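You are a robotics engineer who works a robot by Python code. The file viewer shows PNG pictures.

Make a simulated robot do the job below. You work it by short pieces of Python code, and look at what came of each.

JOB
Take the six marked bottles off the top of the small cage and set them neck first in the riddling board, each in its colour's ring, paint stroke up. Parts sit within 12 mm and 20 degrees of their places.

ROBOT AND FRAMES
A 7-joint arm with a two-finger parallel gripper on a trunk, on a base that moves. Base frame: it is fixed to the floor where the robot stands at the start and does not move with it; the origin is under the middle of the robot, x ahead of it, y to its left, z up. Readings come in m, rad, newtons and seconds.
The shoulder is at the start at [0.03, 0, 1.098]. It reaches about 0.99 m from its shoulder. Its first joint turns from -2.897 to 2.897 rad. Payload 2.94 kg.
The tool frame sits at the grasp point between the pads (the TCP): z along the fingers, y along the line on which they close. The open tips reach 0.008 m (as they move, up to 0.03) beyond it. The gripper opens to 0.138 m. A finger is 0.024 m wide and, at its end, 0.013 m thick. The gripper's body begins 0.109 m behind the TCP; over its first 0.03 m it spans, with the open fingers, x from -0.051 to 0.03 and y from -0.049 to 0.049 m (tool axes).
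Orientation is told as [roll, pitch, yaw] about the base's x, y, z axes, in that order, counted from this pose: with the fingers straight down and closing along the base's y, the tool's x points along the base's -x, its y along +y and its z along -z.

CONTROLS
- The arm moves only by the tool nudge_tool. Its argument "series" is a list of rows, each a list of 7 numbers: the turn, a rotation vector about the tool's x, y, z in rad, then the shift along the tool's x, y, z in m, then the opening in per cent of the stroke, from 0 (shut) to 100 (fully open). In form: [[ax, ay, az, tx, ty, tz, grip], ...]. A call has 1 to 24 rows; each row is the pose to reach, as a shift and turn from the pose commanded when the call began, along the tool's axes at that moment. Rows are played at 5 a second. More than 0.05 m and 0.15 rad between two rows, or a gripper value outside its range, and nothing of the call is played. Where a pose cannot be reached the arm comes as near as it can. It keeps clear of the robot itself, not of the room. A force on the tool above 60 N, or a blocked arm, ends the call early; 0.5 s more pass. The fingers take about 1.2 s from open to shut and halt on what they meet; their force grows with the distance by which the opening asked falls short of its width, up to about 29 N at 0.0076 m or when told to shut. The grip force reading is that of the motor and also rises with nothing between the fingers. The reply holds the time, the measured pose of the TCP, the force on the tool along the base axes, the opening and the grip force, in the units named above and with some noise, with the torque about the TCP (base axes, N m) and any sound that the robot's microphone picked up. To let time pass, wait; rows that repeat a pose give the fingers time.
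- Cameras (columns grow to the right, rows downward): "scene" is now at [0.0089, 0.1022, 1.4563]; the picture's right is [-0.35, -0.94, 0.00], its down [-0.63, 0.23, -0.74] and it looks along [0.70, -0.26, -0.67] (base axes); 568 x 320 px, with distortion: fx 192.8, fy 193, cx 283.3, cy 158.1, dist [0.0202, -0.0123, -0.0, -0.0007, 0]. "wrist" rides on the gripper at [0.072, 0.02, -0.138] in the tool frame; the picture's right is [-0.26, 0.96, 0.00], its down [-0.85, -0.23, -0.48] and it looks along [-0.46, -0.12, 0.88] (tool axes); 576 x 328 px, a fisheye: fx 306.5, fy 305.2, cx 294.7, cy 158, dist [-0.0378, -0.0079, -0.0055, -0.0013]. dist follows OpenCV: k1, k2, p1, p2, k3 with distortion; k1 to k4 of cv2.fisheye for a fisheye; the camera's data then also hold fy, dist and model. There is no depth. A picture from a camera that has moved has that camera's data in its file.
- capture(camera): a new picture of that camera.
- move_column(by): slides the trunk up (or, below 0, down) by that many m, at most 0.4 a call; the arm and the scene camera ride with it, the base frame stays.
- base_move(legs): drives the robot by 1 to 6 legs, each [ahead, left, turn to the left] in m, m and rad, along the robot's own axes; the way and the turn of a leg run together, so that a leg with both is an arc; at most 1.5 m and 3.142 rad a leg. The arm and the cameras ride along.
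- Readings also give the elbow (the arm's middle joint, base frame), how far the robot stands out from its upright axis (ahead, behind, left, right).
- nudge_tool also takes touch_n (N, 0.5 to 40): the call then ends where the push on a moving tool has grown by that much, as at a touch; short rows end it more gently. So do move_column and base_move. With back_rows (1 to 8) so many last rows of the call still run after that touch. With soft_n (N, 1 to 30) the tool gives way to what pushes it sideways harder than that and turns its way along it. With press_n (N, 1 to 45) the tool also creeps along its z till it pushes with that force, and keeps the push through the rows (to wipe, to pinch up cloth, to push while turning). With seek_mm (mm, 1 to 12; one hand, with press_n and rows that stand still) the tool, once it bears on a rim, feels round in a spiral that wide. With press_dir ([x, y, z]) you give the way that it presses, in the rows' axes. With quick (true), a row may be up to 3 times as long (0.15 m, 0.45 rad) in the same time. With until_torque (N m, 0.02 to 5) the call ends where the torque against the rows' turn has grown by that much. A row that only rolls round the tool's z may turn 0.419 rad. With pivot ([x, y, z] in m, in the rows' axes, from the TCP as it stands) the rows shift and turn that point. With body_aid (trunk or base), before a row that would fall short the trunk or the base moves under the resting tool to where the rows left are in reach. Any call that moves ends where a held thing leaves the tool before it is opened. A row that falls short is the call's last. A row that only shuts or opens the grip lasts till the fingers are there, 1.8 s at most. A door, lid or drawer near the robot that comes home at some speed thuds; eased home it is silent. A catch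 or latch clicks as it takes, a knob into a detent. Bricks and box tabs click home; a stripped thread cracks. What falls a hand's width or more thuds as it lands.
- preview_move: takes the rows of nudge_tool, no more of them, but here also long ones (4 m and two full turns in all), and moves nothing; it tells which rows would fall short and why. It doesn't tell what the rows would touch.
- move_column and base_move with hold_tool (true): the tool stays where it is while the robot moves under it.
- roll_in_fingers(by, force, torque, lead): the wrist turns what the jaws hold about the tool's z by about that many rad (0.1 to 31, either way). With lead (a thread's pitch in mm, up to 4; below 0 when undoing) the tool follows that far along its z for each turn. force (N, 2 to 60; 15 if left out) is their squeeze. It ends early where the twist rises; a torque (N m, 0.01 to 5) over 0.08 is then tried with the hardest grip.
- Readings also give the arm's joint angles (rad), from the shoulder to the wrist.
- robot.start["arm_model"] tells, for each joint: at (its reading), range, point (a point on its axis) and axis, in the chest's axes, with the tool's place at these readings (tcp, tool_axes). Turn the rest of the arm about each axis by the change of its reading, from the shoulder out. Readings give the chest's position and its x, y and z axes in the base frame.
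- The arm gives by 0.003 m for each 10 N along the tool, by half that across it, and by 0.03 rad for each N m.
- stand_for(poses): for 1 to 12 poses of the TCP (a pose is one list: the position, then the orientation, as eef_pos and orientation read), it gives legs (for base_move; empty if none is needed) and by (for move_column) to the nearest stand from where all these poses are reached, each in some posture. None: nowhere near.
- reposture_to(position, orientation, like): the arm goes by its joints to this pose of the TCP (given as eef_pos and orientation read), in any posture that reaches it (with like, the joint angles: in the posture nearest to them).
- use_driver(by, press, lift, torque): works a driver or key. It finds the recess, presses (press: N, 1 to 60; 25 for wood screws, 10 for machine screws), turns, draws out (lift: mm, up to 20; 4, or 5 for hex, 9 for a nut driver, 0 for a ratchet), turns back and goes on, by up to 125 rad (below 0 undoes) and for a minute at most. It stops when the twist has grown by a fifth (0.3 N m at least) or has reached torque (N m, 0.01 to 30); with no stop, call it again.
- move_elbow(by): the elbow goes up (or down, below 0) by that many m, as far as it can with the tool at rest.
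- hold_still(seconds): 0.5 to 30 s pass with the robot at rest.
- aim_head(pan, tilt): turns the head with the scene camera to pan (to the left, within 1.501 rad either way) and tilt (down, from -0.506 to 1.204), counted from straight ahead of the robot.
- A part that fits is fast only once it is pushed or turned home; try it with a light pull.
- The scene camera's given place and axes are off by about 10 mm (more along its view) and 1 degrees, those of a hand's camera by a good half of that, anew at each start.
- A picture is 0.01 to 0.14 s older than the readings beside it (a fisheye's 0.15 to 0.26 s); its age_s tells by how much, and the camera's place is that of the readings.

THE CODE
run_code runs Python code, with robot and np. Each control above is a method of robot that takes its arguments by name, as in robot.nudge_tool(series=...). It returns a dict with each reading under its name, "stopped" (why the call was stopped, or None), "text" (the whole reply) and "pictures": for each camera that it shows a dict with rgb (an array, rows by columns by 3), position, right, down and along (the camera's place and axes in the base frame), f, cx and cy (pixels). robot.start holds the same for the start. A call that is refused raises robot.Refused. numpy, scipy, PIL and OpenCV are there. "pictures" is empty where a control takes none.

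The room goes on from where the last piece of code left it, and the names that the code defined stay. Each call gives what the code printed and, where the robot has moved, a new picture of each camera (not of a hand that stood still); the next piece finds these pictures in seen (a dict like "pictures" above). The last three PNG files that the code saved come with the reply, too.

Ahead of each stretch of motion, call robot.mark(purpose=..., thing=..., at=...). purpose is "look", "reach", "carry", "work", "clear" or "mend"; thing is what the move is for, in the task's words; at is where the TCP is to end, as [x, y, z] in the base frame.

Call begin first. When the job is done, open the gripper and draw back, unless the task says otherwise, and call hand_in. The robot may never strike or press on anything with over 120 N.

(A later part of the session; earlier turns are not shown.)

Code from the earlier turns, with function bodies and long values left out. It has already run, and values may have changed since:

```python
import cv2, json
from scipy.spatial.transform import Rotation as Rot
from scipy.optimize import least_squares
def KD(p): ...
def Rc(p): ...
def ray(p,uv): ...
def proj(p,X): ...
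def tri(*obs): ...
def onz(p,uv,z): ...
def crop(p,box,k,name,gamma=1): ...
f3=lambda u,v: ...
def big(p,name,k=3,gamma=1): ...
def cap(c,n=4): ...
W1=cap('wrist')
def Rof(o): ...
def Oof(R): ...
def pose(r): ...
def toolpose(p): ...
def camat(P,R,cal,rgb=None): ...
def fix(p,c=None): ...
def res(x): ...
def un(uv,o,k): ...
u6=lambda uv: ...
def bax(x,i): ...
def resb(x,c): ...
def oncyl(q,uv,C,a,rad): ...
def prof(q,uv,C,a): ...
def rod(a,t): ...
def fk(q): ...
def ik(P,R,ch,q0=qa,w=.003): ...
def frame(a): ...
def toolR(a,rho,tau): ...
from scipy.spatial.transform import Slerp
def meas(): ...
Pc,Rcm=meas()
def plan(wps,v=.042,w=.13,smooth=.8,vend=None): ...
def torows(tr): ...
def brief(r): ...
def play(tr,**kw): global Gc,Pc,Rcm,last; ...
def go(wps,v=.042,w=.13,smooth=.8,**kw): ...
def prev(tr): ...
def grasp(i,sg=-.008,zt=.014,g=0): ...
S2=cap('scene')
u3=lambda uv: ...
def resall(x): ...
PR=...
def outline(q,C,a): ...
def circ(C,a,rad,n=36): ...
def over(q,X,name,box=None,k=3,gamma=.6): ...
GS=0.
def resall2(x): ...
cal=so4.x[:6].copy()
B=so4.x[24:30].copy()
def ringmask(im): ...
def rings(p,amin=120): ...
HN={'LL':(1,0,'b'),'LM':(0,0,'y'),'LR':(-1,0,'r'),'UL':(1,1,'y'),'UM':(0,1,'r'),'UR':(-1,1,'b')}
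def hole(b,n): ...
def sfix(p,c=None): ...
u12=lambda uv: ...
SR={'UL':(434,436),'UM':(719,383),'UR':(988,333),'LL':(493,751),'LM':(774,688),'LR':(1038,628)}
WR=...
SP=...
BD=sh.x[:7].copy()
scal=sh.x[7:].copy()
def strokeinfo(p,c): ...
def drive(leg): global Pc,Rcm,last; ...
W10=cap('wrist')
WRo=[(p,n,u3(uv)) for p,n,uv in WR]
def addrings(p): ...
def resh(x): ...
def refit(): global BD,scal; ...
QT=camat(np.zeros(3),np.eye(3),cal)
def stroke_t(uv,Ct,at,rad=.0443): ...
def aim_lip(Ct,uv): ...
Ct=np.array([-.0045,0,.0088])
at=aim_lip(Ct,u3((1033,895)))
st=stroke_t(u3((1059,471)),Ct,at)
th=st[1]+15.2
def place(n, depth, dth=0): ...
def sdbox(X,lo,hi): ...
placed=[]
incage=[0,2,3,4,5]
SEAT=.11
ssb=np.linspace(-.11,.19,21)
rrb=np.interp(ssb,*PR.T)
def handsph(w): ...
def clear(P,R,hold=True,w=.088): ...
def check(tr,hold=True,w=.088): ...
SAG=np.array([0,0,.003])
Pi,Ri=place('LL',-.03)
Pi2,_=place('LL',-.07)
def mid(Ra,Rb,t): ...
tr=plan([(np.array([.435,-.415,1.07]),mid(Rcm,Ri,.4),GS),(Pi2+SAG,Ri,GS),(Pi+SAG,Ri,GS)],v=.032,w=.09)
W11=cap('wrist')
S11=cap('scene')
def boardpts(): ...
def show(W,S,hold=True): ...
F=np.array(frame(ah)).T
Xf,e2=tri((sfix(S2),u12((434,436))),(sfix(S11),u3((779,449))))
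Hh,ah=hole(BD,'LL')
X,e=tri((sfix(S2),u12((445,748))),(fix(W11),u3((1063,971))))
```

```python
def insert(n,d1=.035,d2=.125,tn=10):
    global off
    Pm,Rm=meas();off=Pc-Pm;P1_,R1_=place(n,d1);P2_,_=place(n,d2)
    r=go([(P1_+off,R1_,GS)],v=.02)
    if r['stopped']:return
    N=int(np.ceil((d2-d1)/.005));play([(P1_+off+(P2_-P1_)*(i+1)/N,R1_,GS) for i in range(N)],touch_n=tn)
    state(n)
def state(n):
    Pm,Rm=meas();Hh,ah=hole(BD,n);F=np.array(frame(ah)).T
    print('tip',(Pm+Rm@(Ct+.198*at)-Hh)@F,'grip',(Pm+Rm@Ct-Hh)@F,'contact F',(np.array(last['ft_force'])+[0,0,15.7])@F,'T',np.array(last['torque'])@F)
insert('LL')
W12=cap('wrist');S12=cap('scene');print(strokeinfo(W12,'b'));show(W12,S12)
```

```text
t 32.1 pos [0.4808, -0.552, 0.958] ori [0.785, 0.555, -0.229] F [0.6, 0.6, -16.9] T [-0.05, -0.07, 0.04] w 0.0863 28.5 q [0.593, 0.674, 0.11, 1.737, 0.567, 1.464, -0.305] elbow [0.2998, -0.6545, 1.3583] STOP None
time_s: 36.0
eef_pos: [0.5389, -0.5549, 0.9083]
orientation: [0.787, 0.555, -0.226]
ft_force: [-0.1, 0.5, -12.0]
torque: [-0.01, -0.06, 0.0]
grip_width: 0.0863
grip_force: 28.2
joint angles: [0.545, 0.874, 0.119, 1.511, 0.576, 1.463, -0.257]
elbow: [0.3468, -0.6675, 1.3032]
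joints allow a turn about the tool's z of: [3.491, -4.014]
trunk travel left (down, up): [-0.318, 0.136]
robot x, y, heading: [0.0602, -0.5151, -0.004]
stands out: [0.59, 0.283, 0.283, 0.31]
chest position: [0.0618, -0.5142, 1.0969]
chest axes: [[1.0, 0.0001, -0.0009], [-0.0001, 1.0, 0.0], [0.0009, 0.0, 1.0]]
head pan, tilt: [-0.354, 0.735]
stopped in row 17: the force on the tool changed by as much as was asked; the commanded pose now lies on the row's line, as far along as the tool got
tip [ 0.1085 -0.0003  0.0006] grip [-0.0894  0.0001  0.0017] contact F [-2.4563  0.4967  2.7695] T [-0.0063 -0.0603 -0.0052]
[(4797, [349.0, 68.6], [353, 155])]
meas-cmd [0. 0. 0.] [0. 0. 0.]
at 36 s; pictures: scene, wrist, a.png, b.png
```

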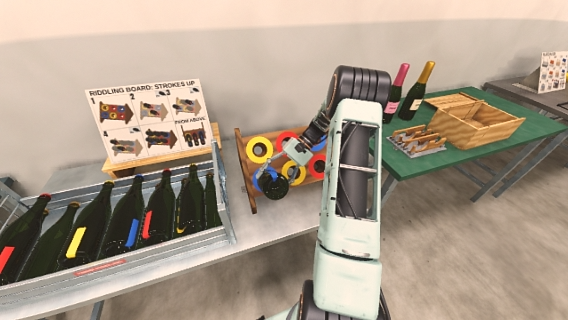

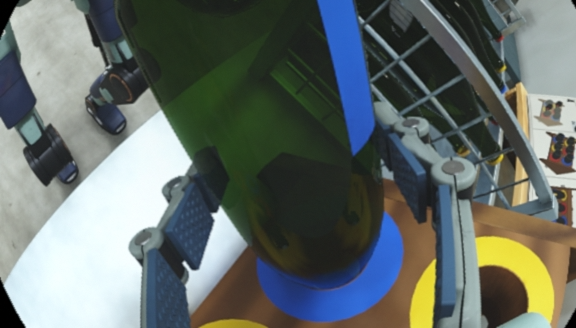

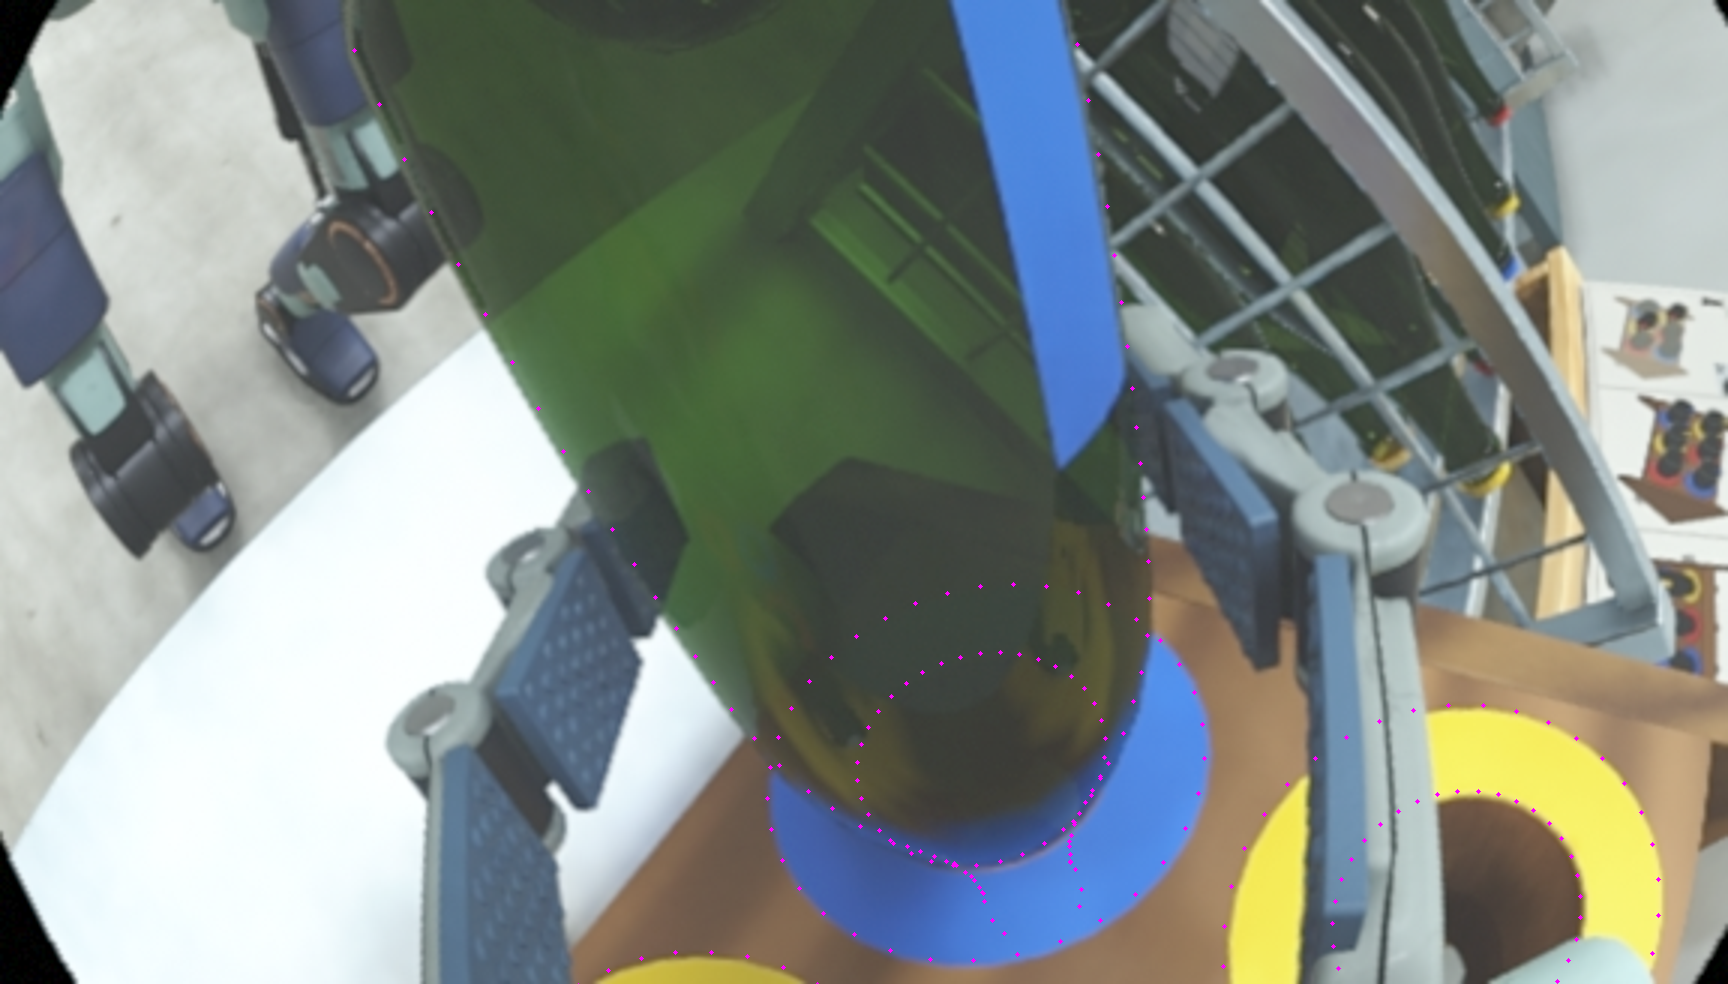

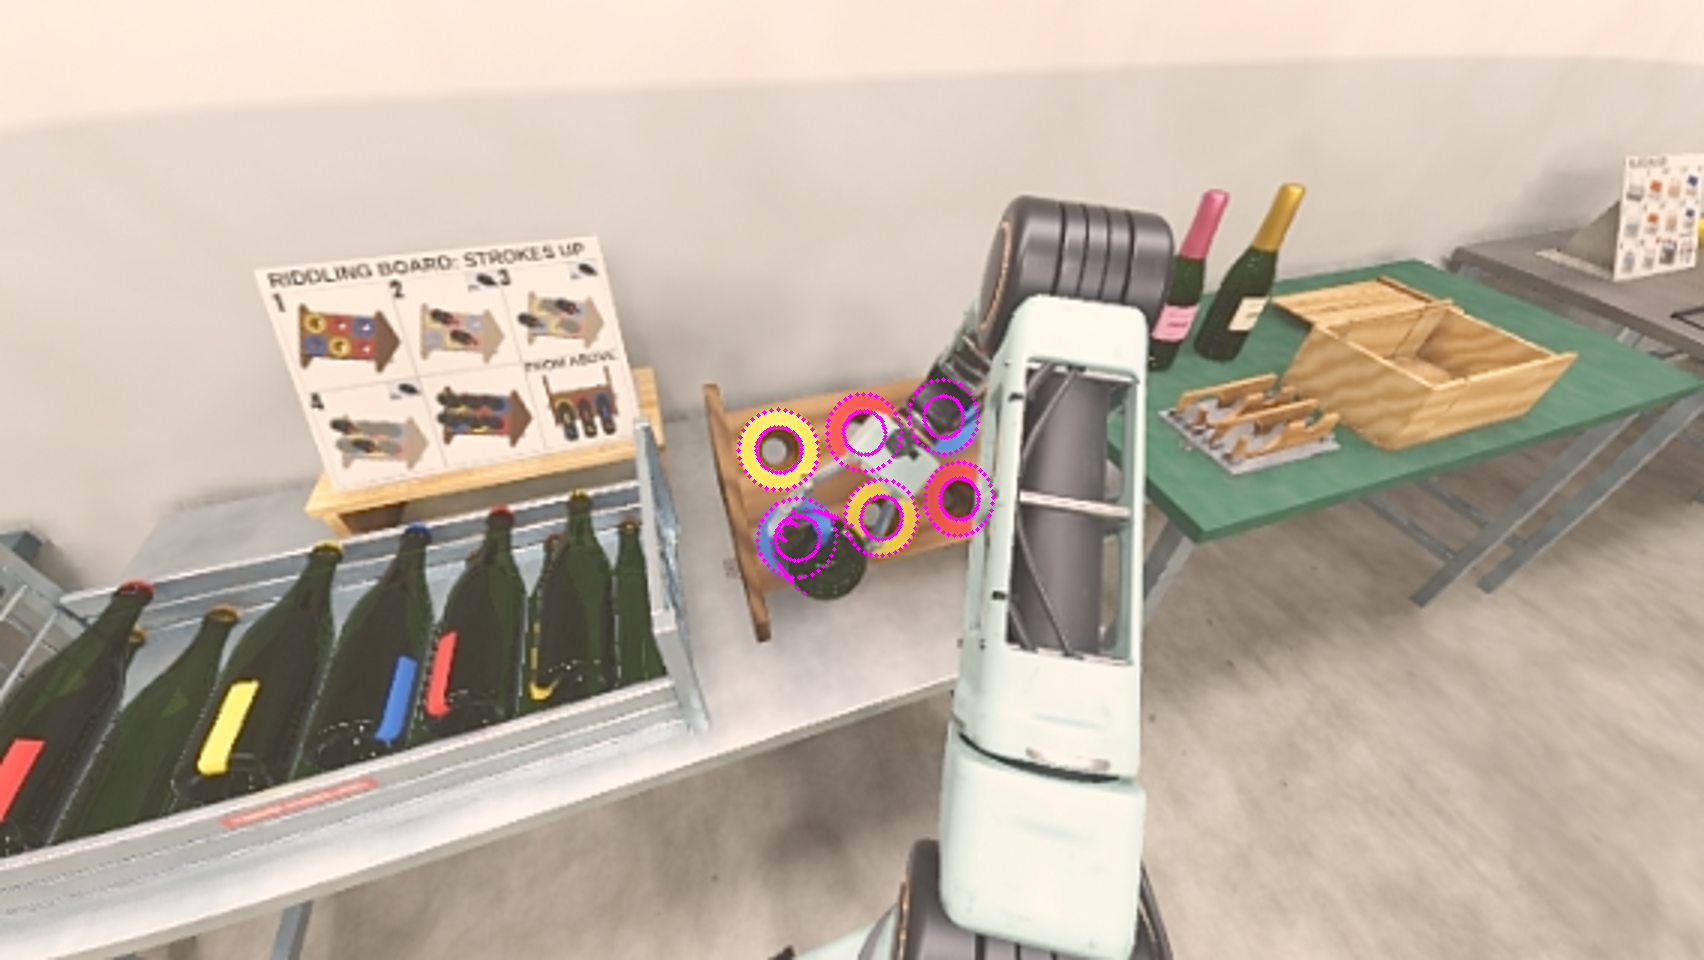

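```python
Hh,ah=hole(BD,'LL');a_,l_,u_=frame(ah)
robot.mark(purpose="work",thing="blue marked bottle",at=list(map(float,Pc+ah*.005)))
play([(Pc+ah*.003-u_*.0005,Rcm,GS),(Pc+ah*.005-u_*.001,Rcm,GS)]);state('LL')
W13=cap('wrist');print(strokeinfo(W13,'b'));big(W13,'a.png',3,.7)
```

```text
t 36.6 pos [0.5389, -0.5549, 0.9083] ori [0.787, 0.555, -0.226] F [-6.3, -0.8, -0.4] T [-0.15, -0.02, 0.03] w 0.0863 28.3 q [0.543, 0.878, 0.119, 1.506, 0.576, 1.464, -0.255] elbow [0.35, -0.6669, 1.3021] STOP None
tip [ 0.1085 -0.0003  0.0005] grip [-0.0895  0.0001  0.0015] contact F [-14.6109  -0.9924   7.7431] T [-0.1339 -0.0246 -0.0725]
[(4774, [349.0, 68.5], [353, 155])]
at 37 s; pictures: scene, wrist, a.png
```

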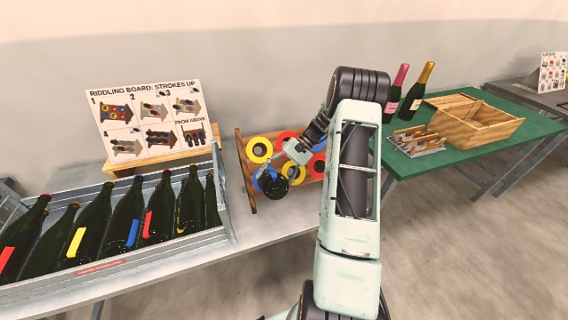

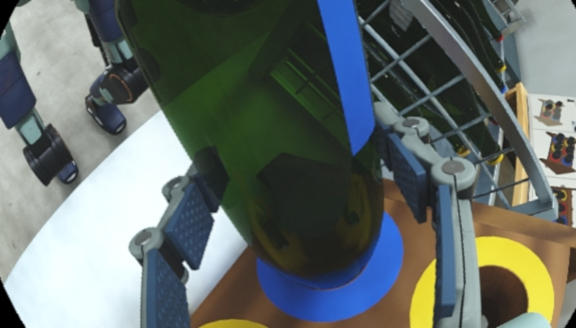

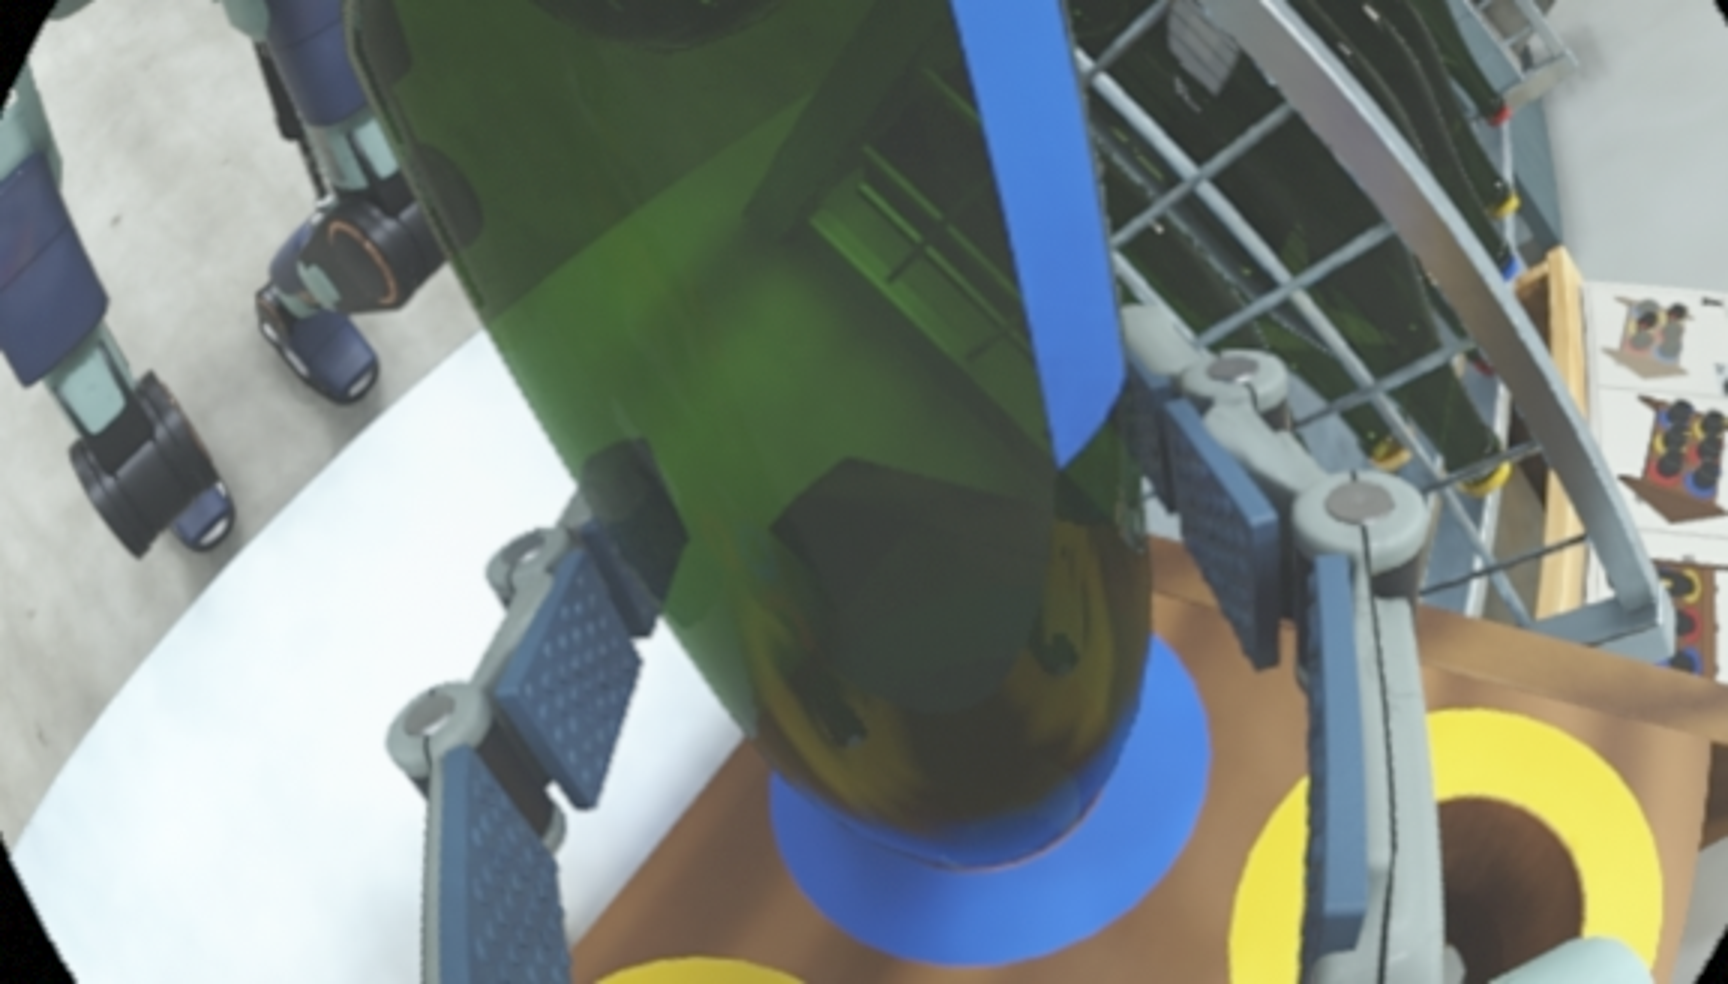

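```python
robot.mark(purpose="clear",thing="blue marked bottle",at=list(map(float,Pc-Rcm[:,2]*.08)))
play([(Pc,Rcm,g) for g in(64,76)]);state('LL')
W14=cap('wrist');S14=cap('scene');print(strokeinfo(W14,'b'))
SEAT=.1085
def seated(n):
    Hh,ah=hole(BD,n);return Hh+ah*(SEAT-.198),ah
q=fix(W14);over(q,np.r_[boardpts(),outline(q,*seated('LL'))],'a.png',gamma=.7)
```

```text
t 38.8 pos [0.539, -0.556, 0.9076] ori [0.79, 0.547, -0.223] F [0.4, 0.0, 0.0] T [0.02, 0.02, -0.02] w 0.1044 0.1 q [0.546, 0.878, 0.12, 1.51, 0.578, 1.457, -0.264] elbow [0.3493, -0.6638, 1.2995] STOP None
tip [ 0.1101 -0.0006  0.0021] grip [-0.0879 -0.0007  0.0015] contact F [-9.7396  0.0122 12.3203] T [ 0.0277  0.0206 -0.003 ]
[(4703, [349.9, 68.3], [353, 154])]
at 39 s; pictures: scene, wrist, a.png
```

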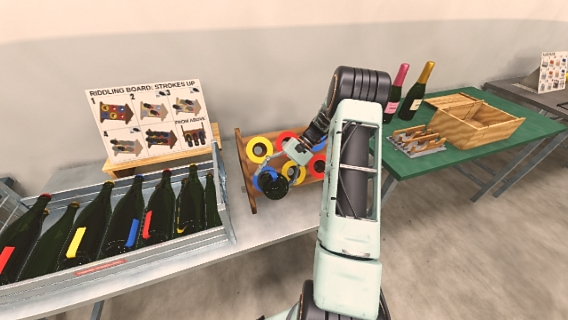

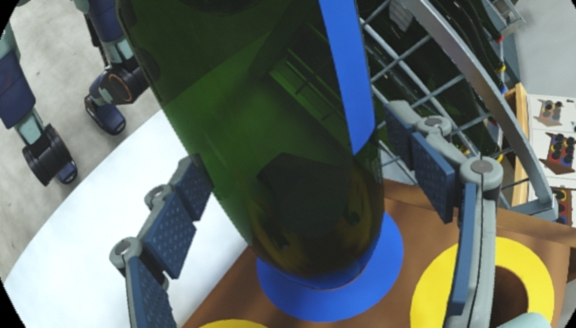

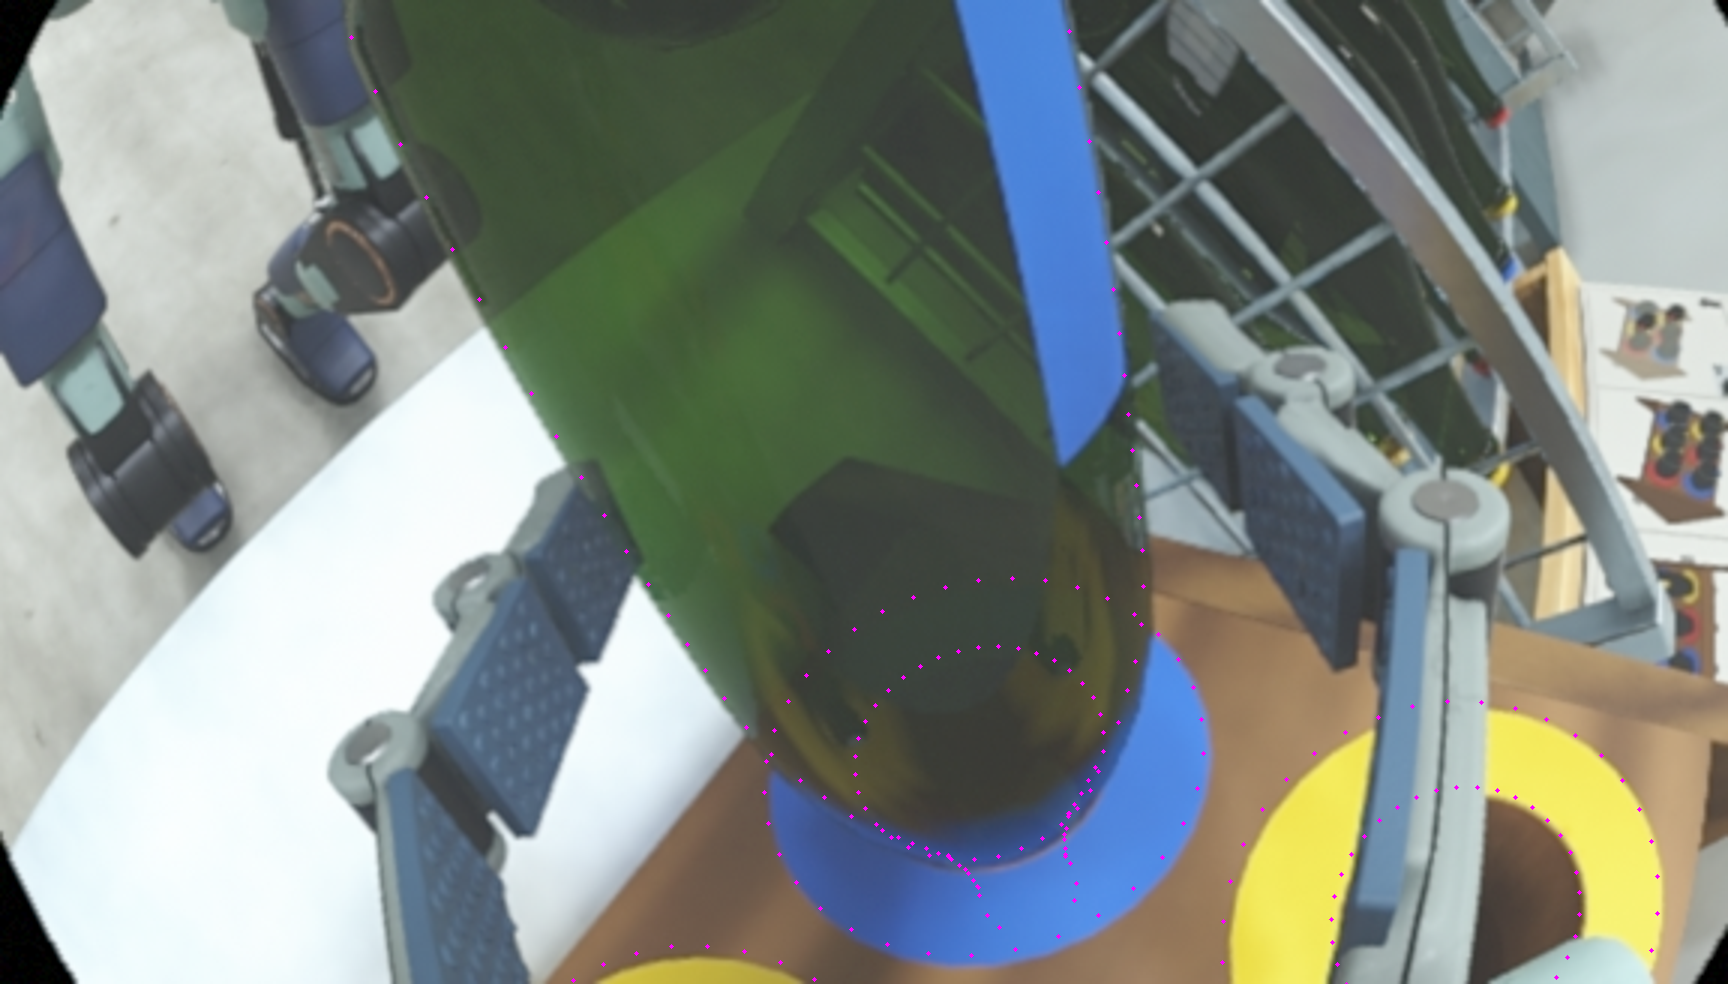

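```python
placed=['LL'];incage=[0,2,3,4,5]
Pg,Rg=grasp(5,sg=-.008,zt=.007,g=-3);Pg=Pg+[0,-.0007,0]
Pr=Pc-Rcm[:,2]*.095
tr=plan([(Pr,Rcm,76),(np.array([.55,-.58,1.075]),mid(Rcm,Rg,.35),72),(np.array([.56,-.36,1.05]),mid(Rcm,Rg,.95),65.5),(Pg-Rg[:,2]*.14,Rg,65.5),(Pg-Rg[:,2]*.066,Rg,65.5)],v=.044,w=.13);check(tr,False,.104);prev(tr)
Hh,ah=hole(BD,'LM');print(ik(Hh-ah*.09,toolR(ah,-75,12),np.array(last['chest position']),np.array(last['joint angles'])))
```

```text
17 rows {'hcageR': (0.014, 15), 'hboard': (0.066, 0), 'hcheek': (0.064, 0), 'hLL': (0.008, 0), 'hc': (0.026, 16)}
every row is in reach
(array([ 0.8365,  1.1284,  0.1319,  1.2607,  0.7123,  1.7173, -0.3017]), np.float64(3.162109275948261e-05))
at 39 s; pictures: scene, wrist
```

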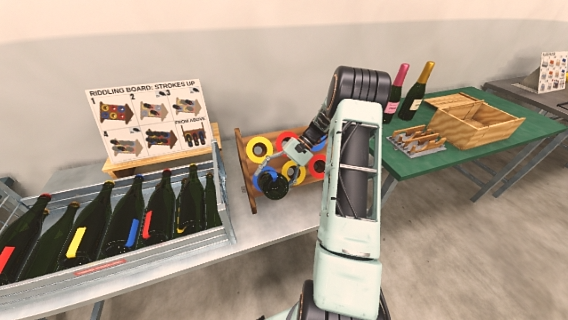

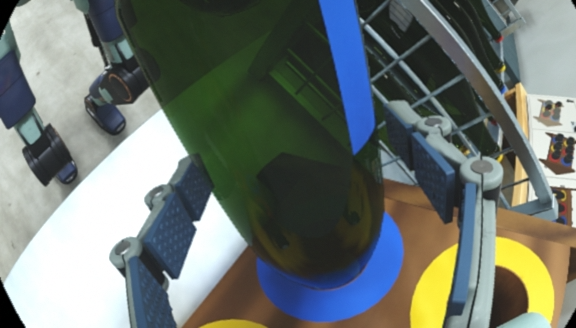

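```python
robot.mark(purpose="reach",thing="yellow marked bottle",at=list(map(float,Pg)))
play(tr)
W15=cap('wrist');q=fix(W15);over(q,np.concatenate([outline(q,*bax(B,i)) for i in (4,5)]),'a.png');print(meas()[0]-Pc,np.array(last['eef_pos'])-Pc)
```

```text
t 42.7 pos [0.5695, -0.2706, 0.9159] ori [0.052, -0.214, -0.043] F [0.5, 0.3, 0.5] T [0.02, -0.04, 0.03] w 0.0902 0.0 q [-0.354, 0.504, 0.187, 1.831, -0.271, 0.62, 0.75] elbow [0.2782, -0.4385, 1.3972] STOP None
[-0.001   0.0015 -0.0019] [ 0.0004  0.0002 -0.0029]
at 43 s; pictures: scene, wrist, a.png
```

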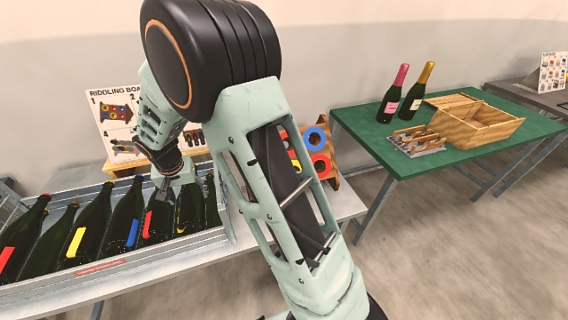

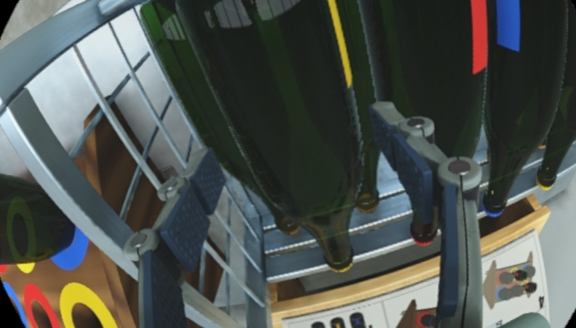

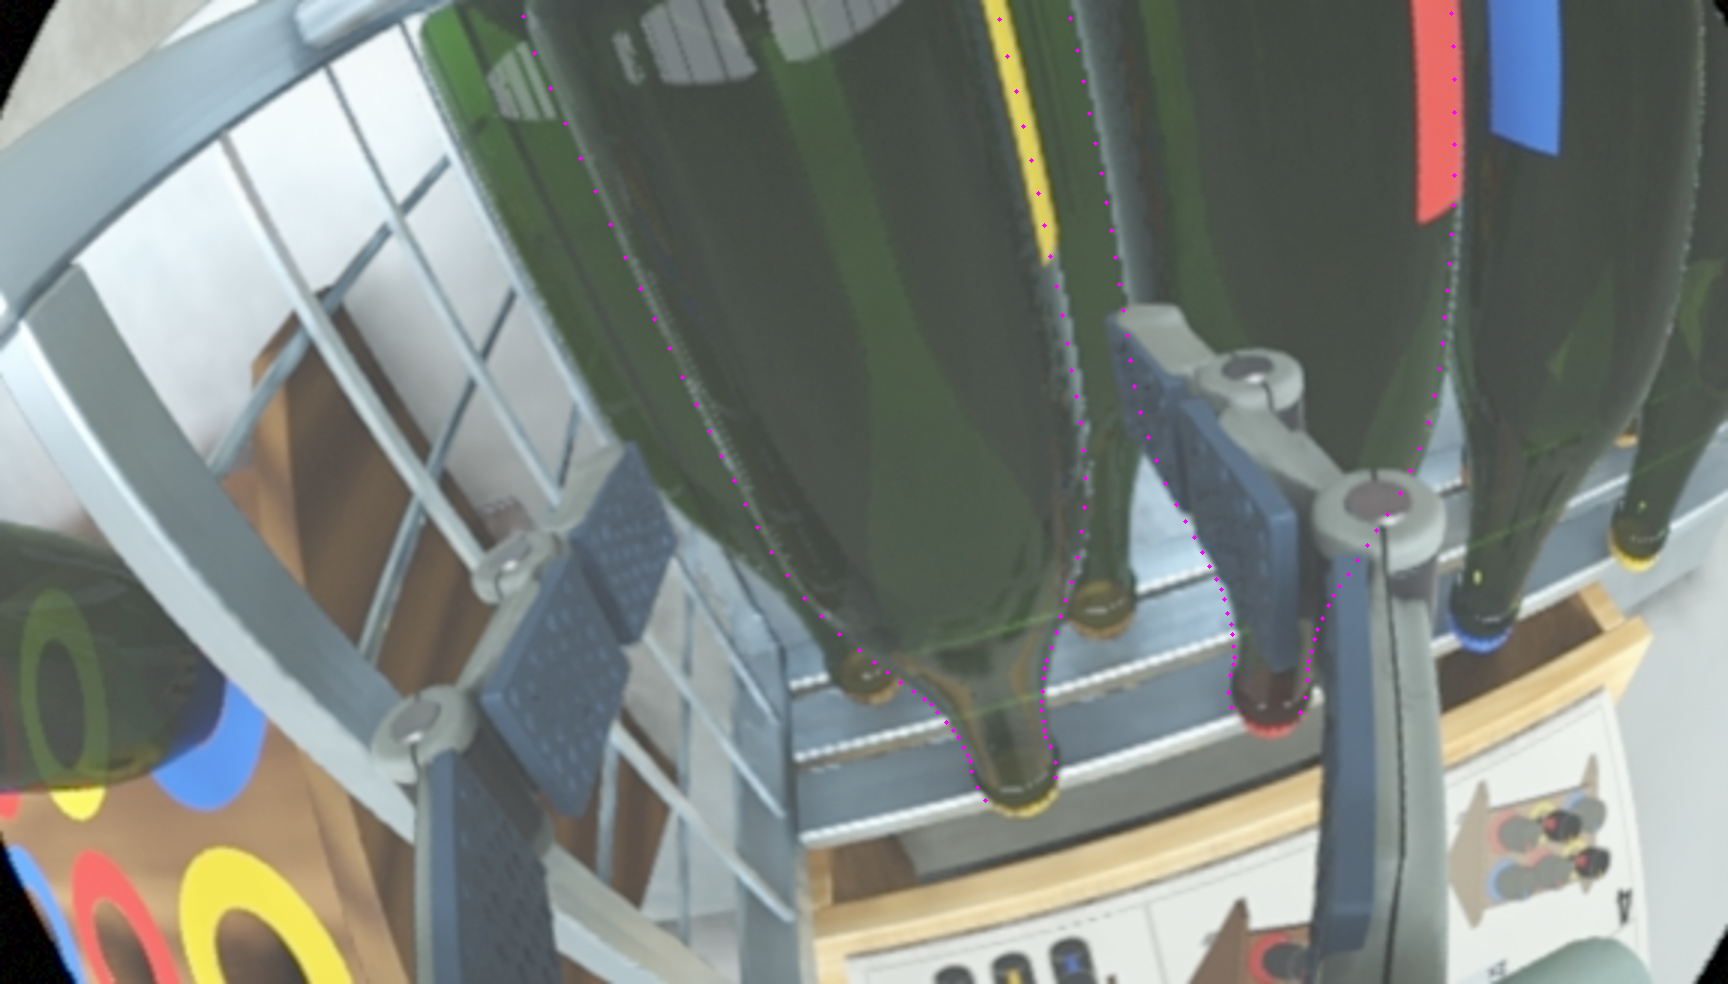

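```python
r=go([(Pg,Rg,65.5)],v=.012,touch_n=18)
if not r['stopped']:
    play([(Pc,Rcm,GS)])
W16=cap('wrist');print(toolpose(W16)[0],Pg);P3,R3=toolpose(W16);C,a=bax(B,5);print((C-P3)@R3,R3.T@a,strokeinfo(W16,'y'))
q=fix(W16);over(q,np.concatenate([outline(q,*bax(B,i)) for i in (4,5)]),'a.png')
```

```text
t 45.8 pos [0.5842, -0.2698, 0.8512] ori [0.052, -0.214, -0.043] F [0.0, 0.4, 0.1] T [0.04, 0.02, 0.0] w 0.0902 0.1 q [-0.382, 0.651, 0.141, 1.799, -0.307, 0.503, 0.778] elbow [0.3154, -0.4154, 1.3635] STOP None
t 46.7 pos [0.5842, -0.2667, 0.8523] ori [0.057, -0.216, -0.041] F [0.6, 3.5, 3.8] T [-0.03, -0.07, 0.02] w 0.0871 28.4 q [-0.382, 0.651, 0.141, 1.801, -0.307, 0.499, 0.777] elbow [0.3144, -0.4174, 1.365] STOP None
[ 0.5845 -0.2665  0.8524] [ 0.5829 -0.2678  0.8544]
[-0.0066 -0.0005  0.0064] [-0.977   0.0004  0.2134] [(800, [366.1, 58.1], [374, 125])]
at 47 s; pictures: scene, wrist, a.png
```

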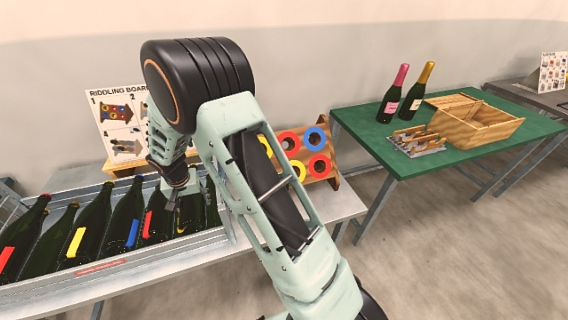

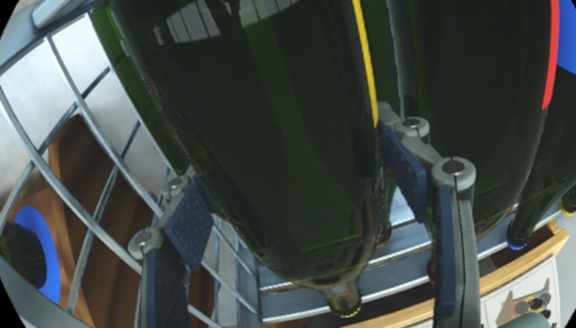

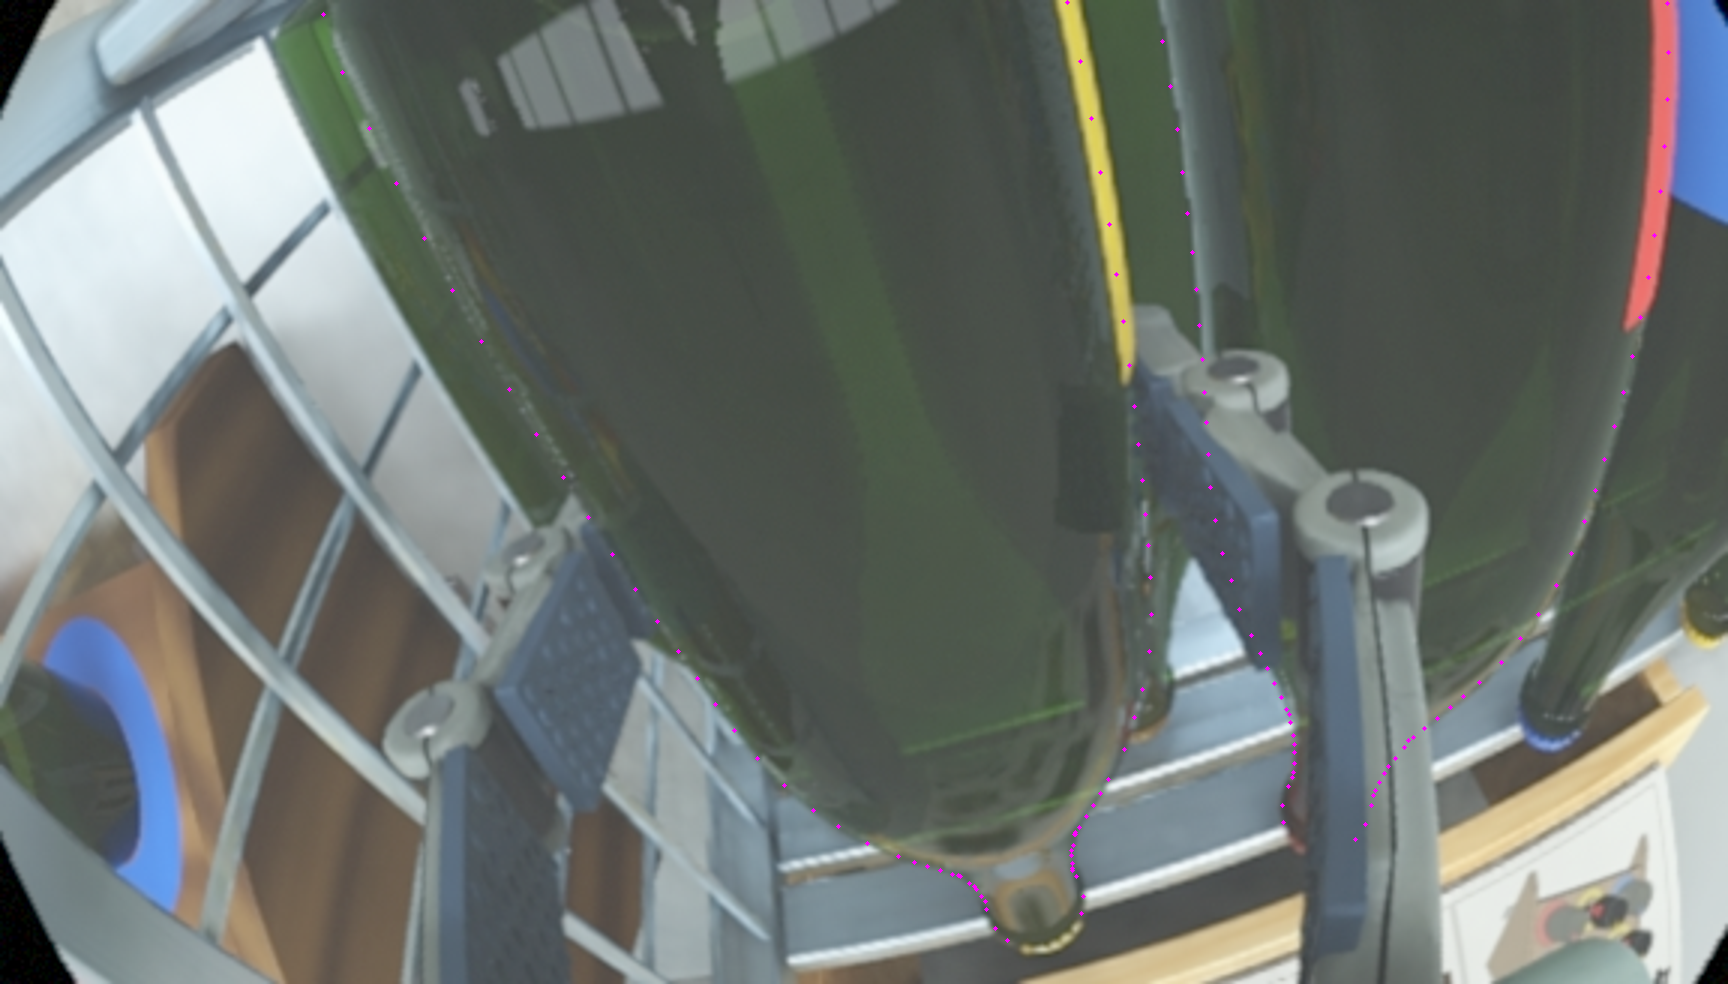

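```python
Ct=np.array([-.0066,0,.0064]);at=aim_lip(Ct,u3((1035,902)));print(at)
print(stroke_t(u3((1125,386)),Ct,at),oncyl(fix(W15),u3((1045,266)),bax(B,5)[0]+[0,.0007,.0005],bax(B,5)[1],.0443),[oncyl(fix(W1),u6(uv),*bax(B,5),.0443) for uv in[(428,650),(466,603)]])
th=74.5;incage=[0,2,3,4]
SAG=np.array([0,.002,.0005])
Pi,Ri=place('LM',-.03);Pi2,_=place('LM',-.08);print(Pi,Oof(Ri))
wp=[(Pc-Rcm[:,2]*.02*0+[-.005,0,.10],Rcm,GS),(np.array([.54,-.28,1.06]),Rcm,GS),(np.array([.47,-.46,1.125]),mid(Rcm,Ri,.15),GS),(np.array([.42,-.62,1.12]),mid(Rcm,Ri,.6),GS),(Pi2+SAG,Ri,GS),(Pi+SAG,Ri,GS)]
tr=plan(wp,v=.04,w=.115);check(tr[3:]);prev(tr[:24])
Ps=np.array([Pc,Pc]+[t[0] for t in tr]+[tr[-1][0]]);print((np.linalg.norm(np.diff(Ps,2,axis=0),axis=1)/.04).round(2))
```

```text
[-0.9767 -0.0025  0.2144]
(-0.030893133701119607, 59.23478245857824) (np.float64(-0.0309), np.float64(57.9)) [(np.float64(-0.0298), np.float64(55.9)), (np.float64(-0.029), np.float64(85.8))]
[ 0.4244 -0.6751  0.9964] [ 1.1441  0.6177 -0.2861]
21 rows {'hcageR': (0.033, 0), 'hLL': (0.064, 20), 'bcageR': (0.047, 0), 'bboard': (0.023, 20), 'bsheet': (0.068, 0), 'bLL': (0.036, 20)}
every row is in reach
[0.38 0.38 0.24 0.13 0.12 0.19 0.42 0.3  0.06 0.01 0.06 0.16 0.13 0.03 0.   0.03 0.18 0.28 0.13 0.02 0.07 0.3  0.25 0.24 0.3 ]
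at 47 s; pictures: scene, wrist
```

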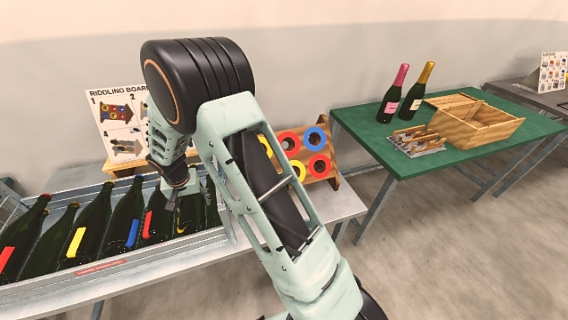

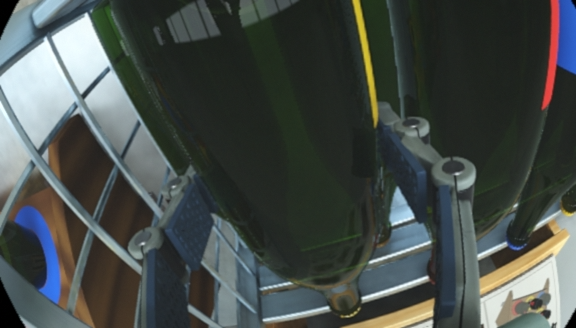

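```python
robot.mark(purpose="carry",thing="yellow marked bottle",at=list(map(float,place('LM',SEAT)[0])))
play(tr)
W17=cap('wrist');S17=cap('scene');print(strokeinfo(W17,'y'));show(W17,S17);state('LM')
```

```text
t 52.6 pos [0.4229, -0.6725, 0.9957] ori [1.141, 0.61, -0.292] F [-0.4, 0.5, -15.4] T [-0.11, -0.11, -0.01] w 0.0871 28.7 q [0.709, 0.782, -0.272, 1.676, 0.761, 1.871, -0.592] elbow [0.2922, -0.7038, 1.3285] STOP None
[(843, [366.0, 57.8], [374, 126])]
meas-cmd [-0.001   0.0013 -0.002 ] [-0.0034 -0.008  -0.0042]
tip [-0.0299  0.0022 -0.0002] grip [-0.2278  0.0032 -0.0018] contact F [-0.511   0.4875 -0.0351] T [-0.0755 -0.1133 -0.0759]
at 53 s; pictures: scene, wrist, a.png, b.png
```

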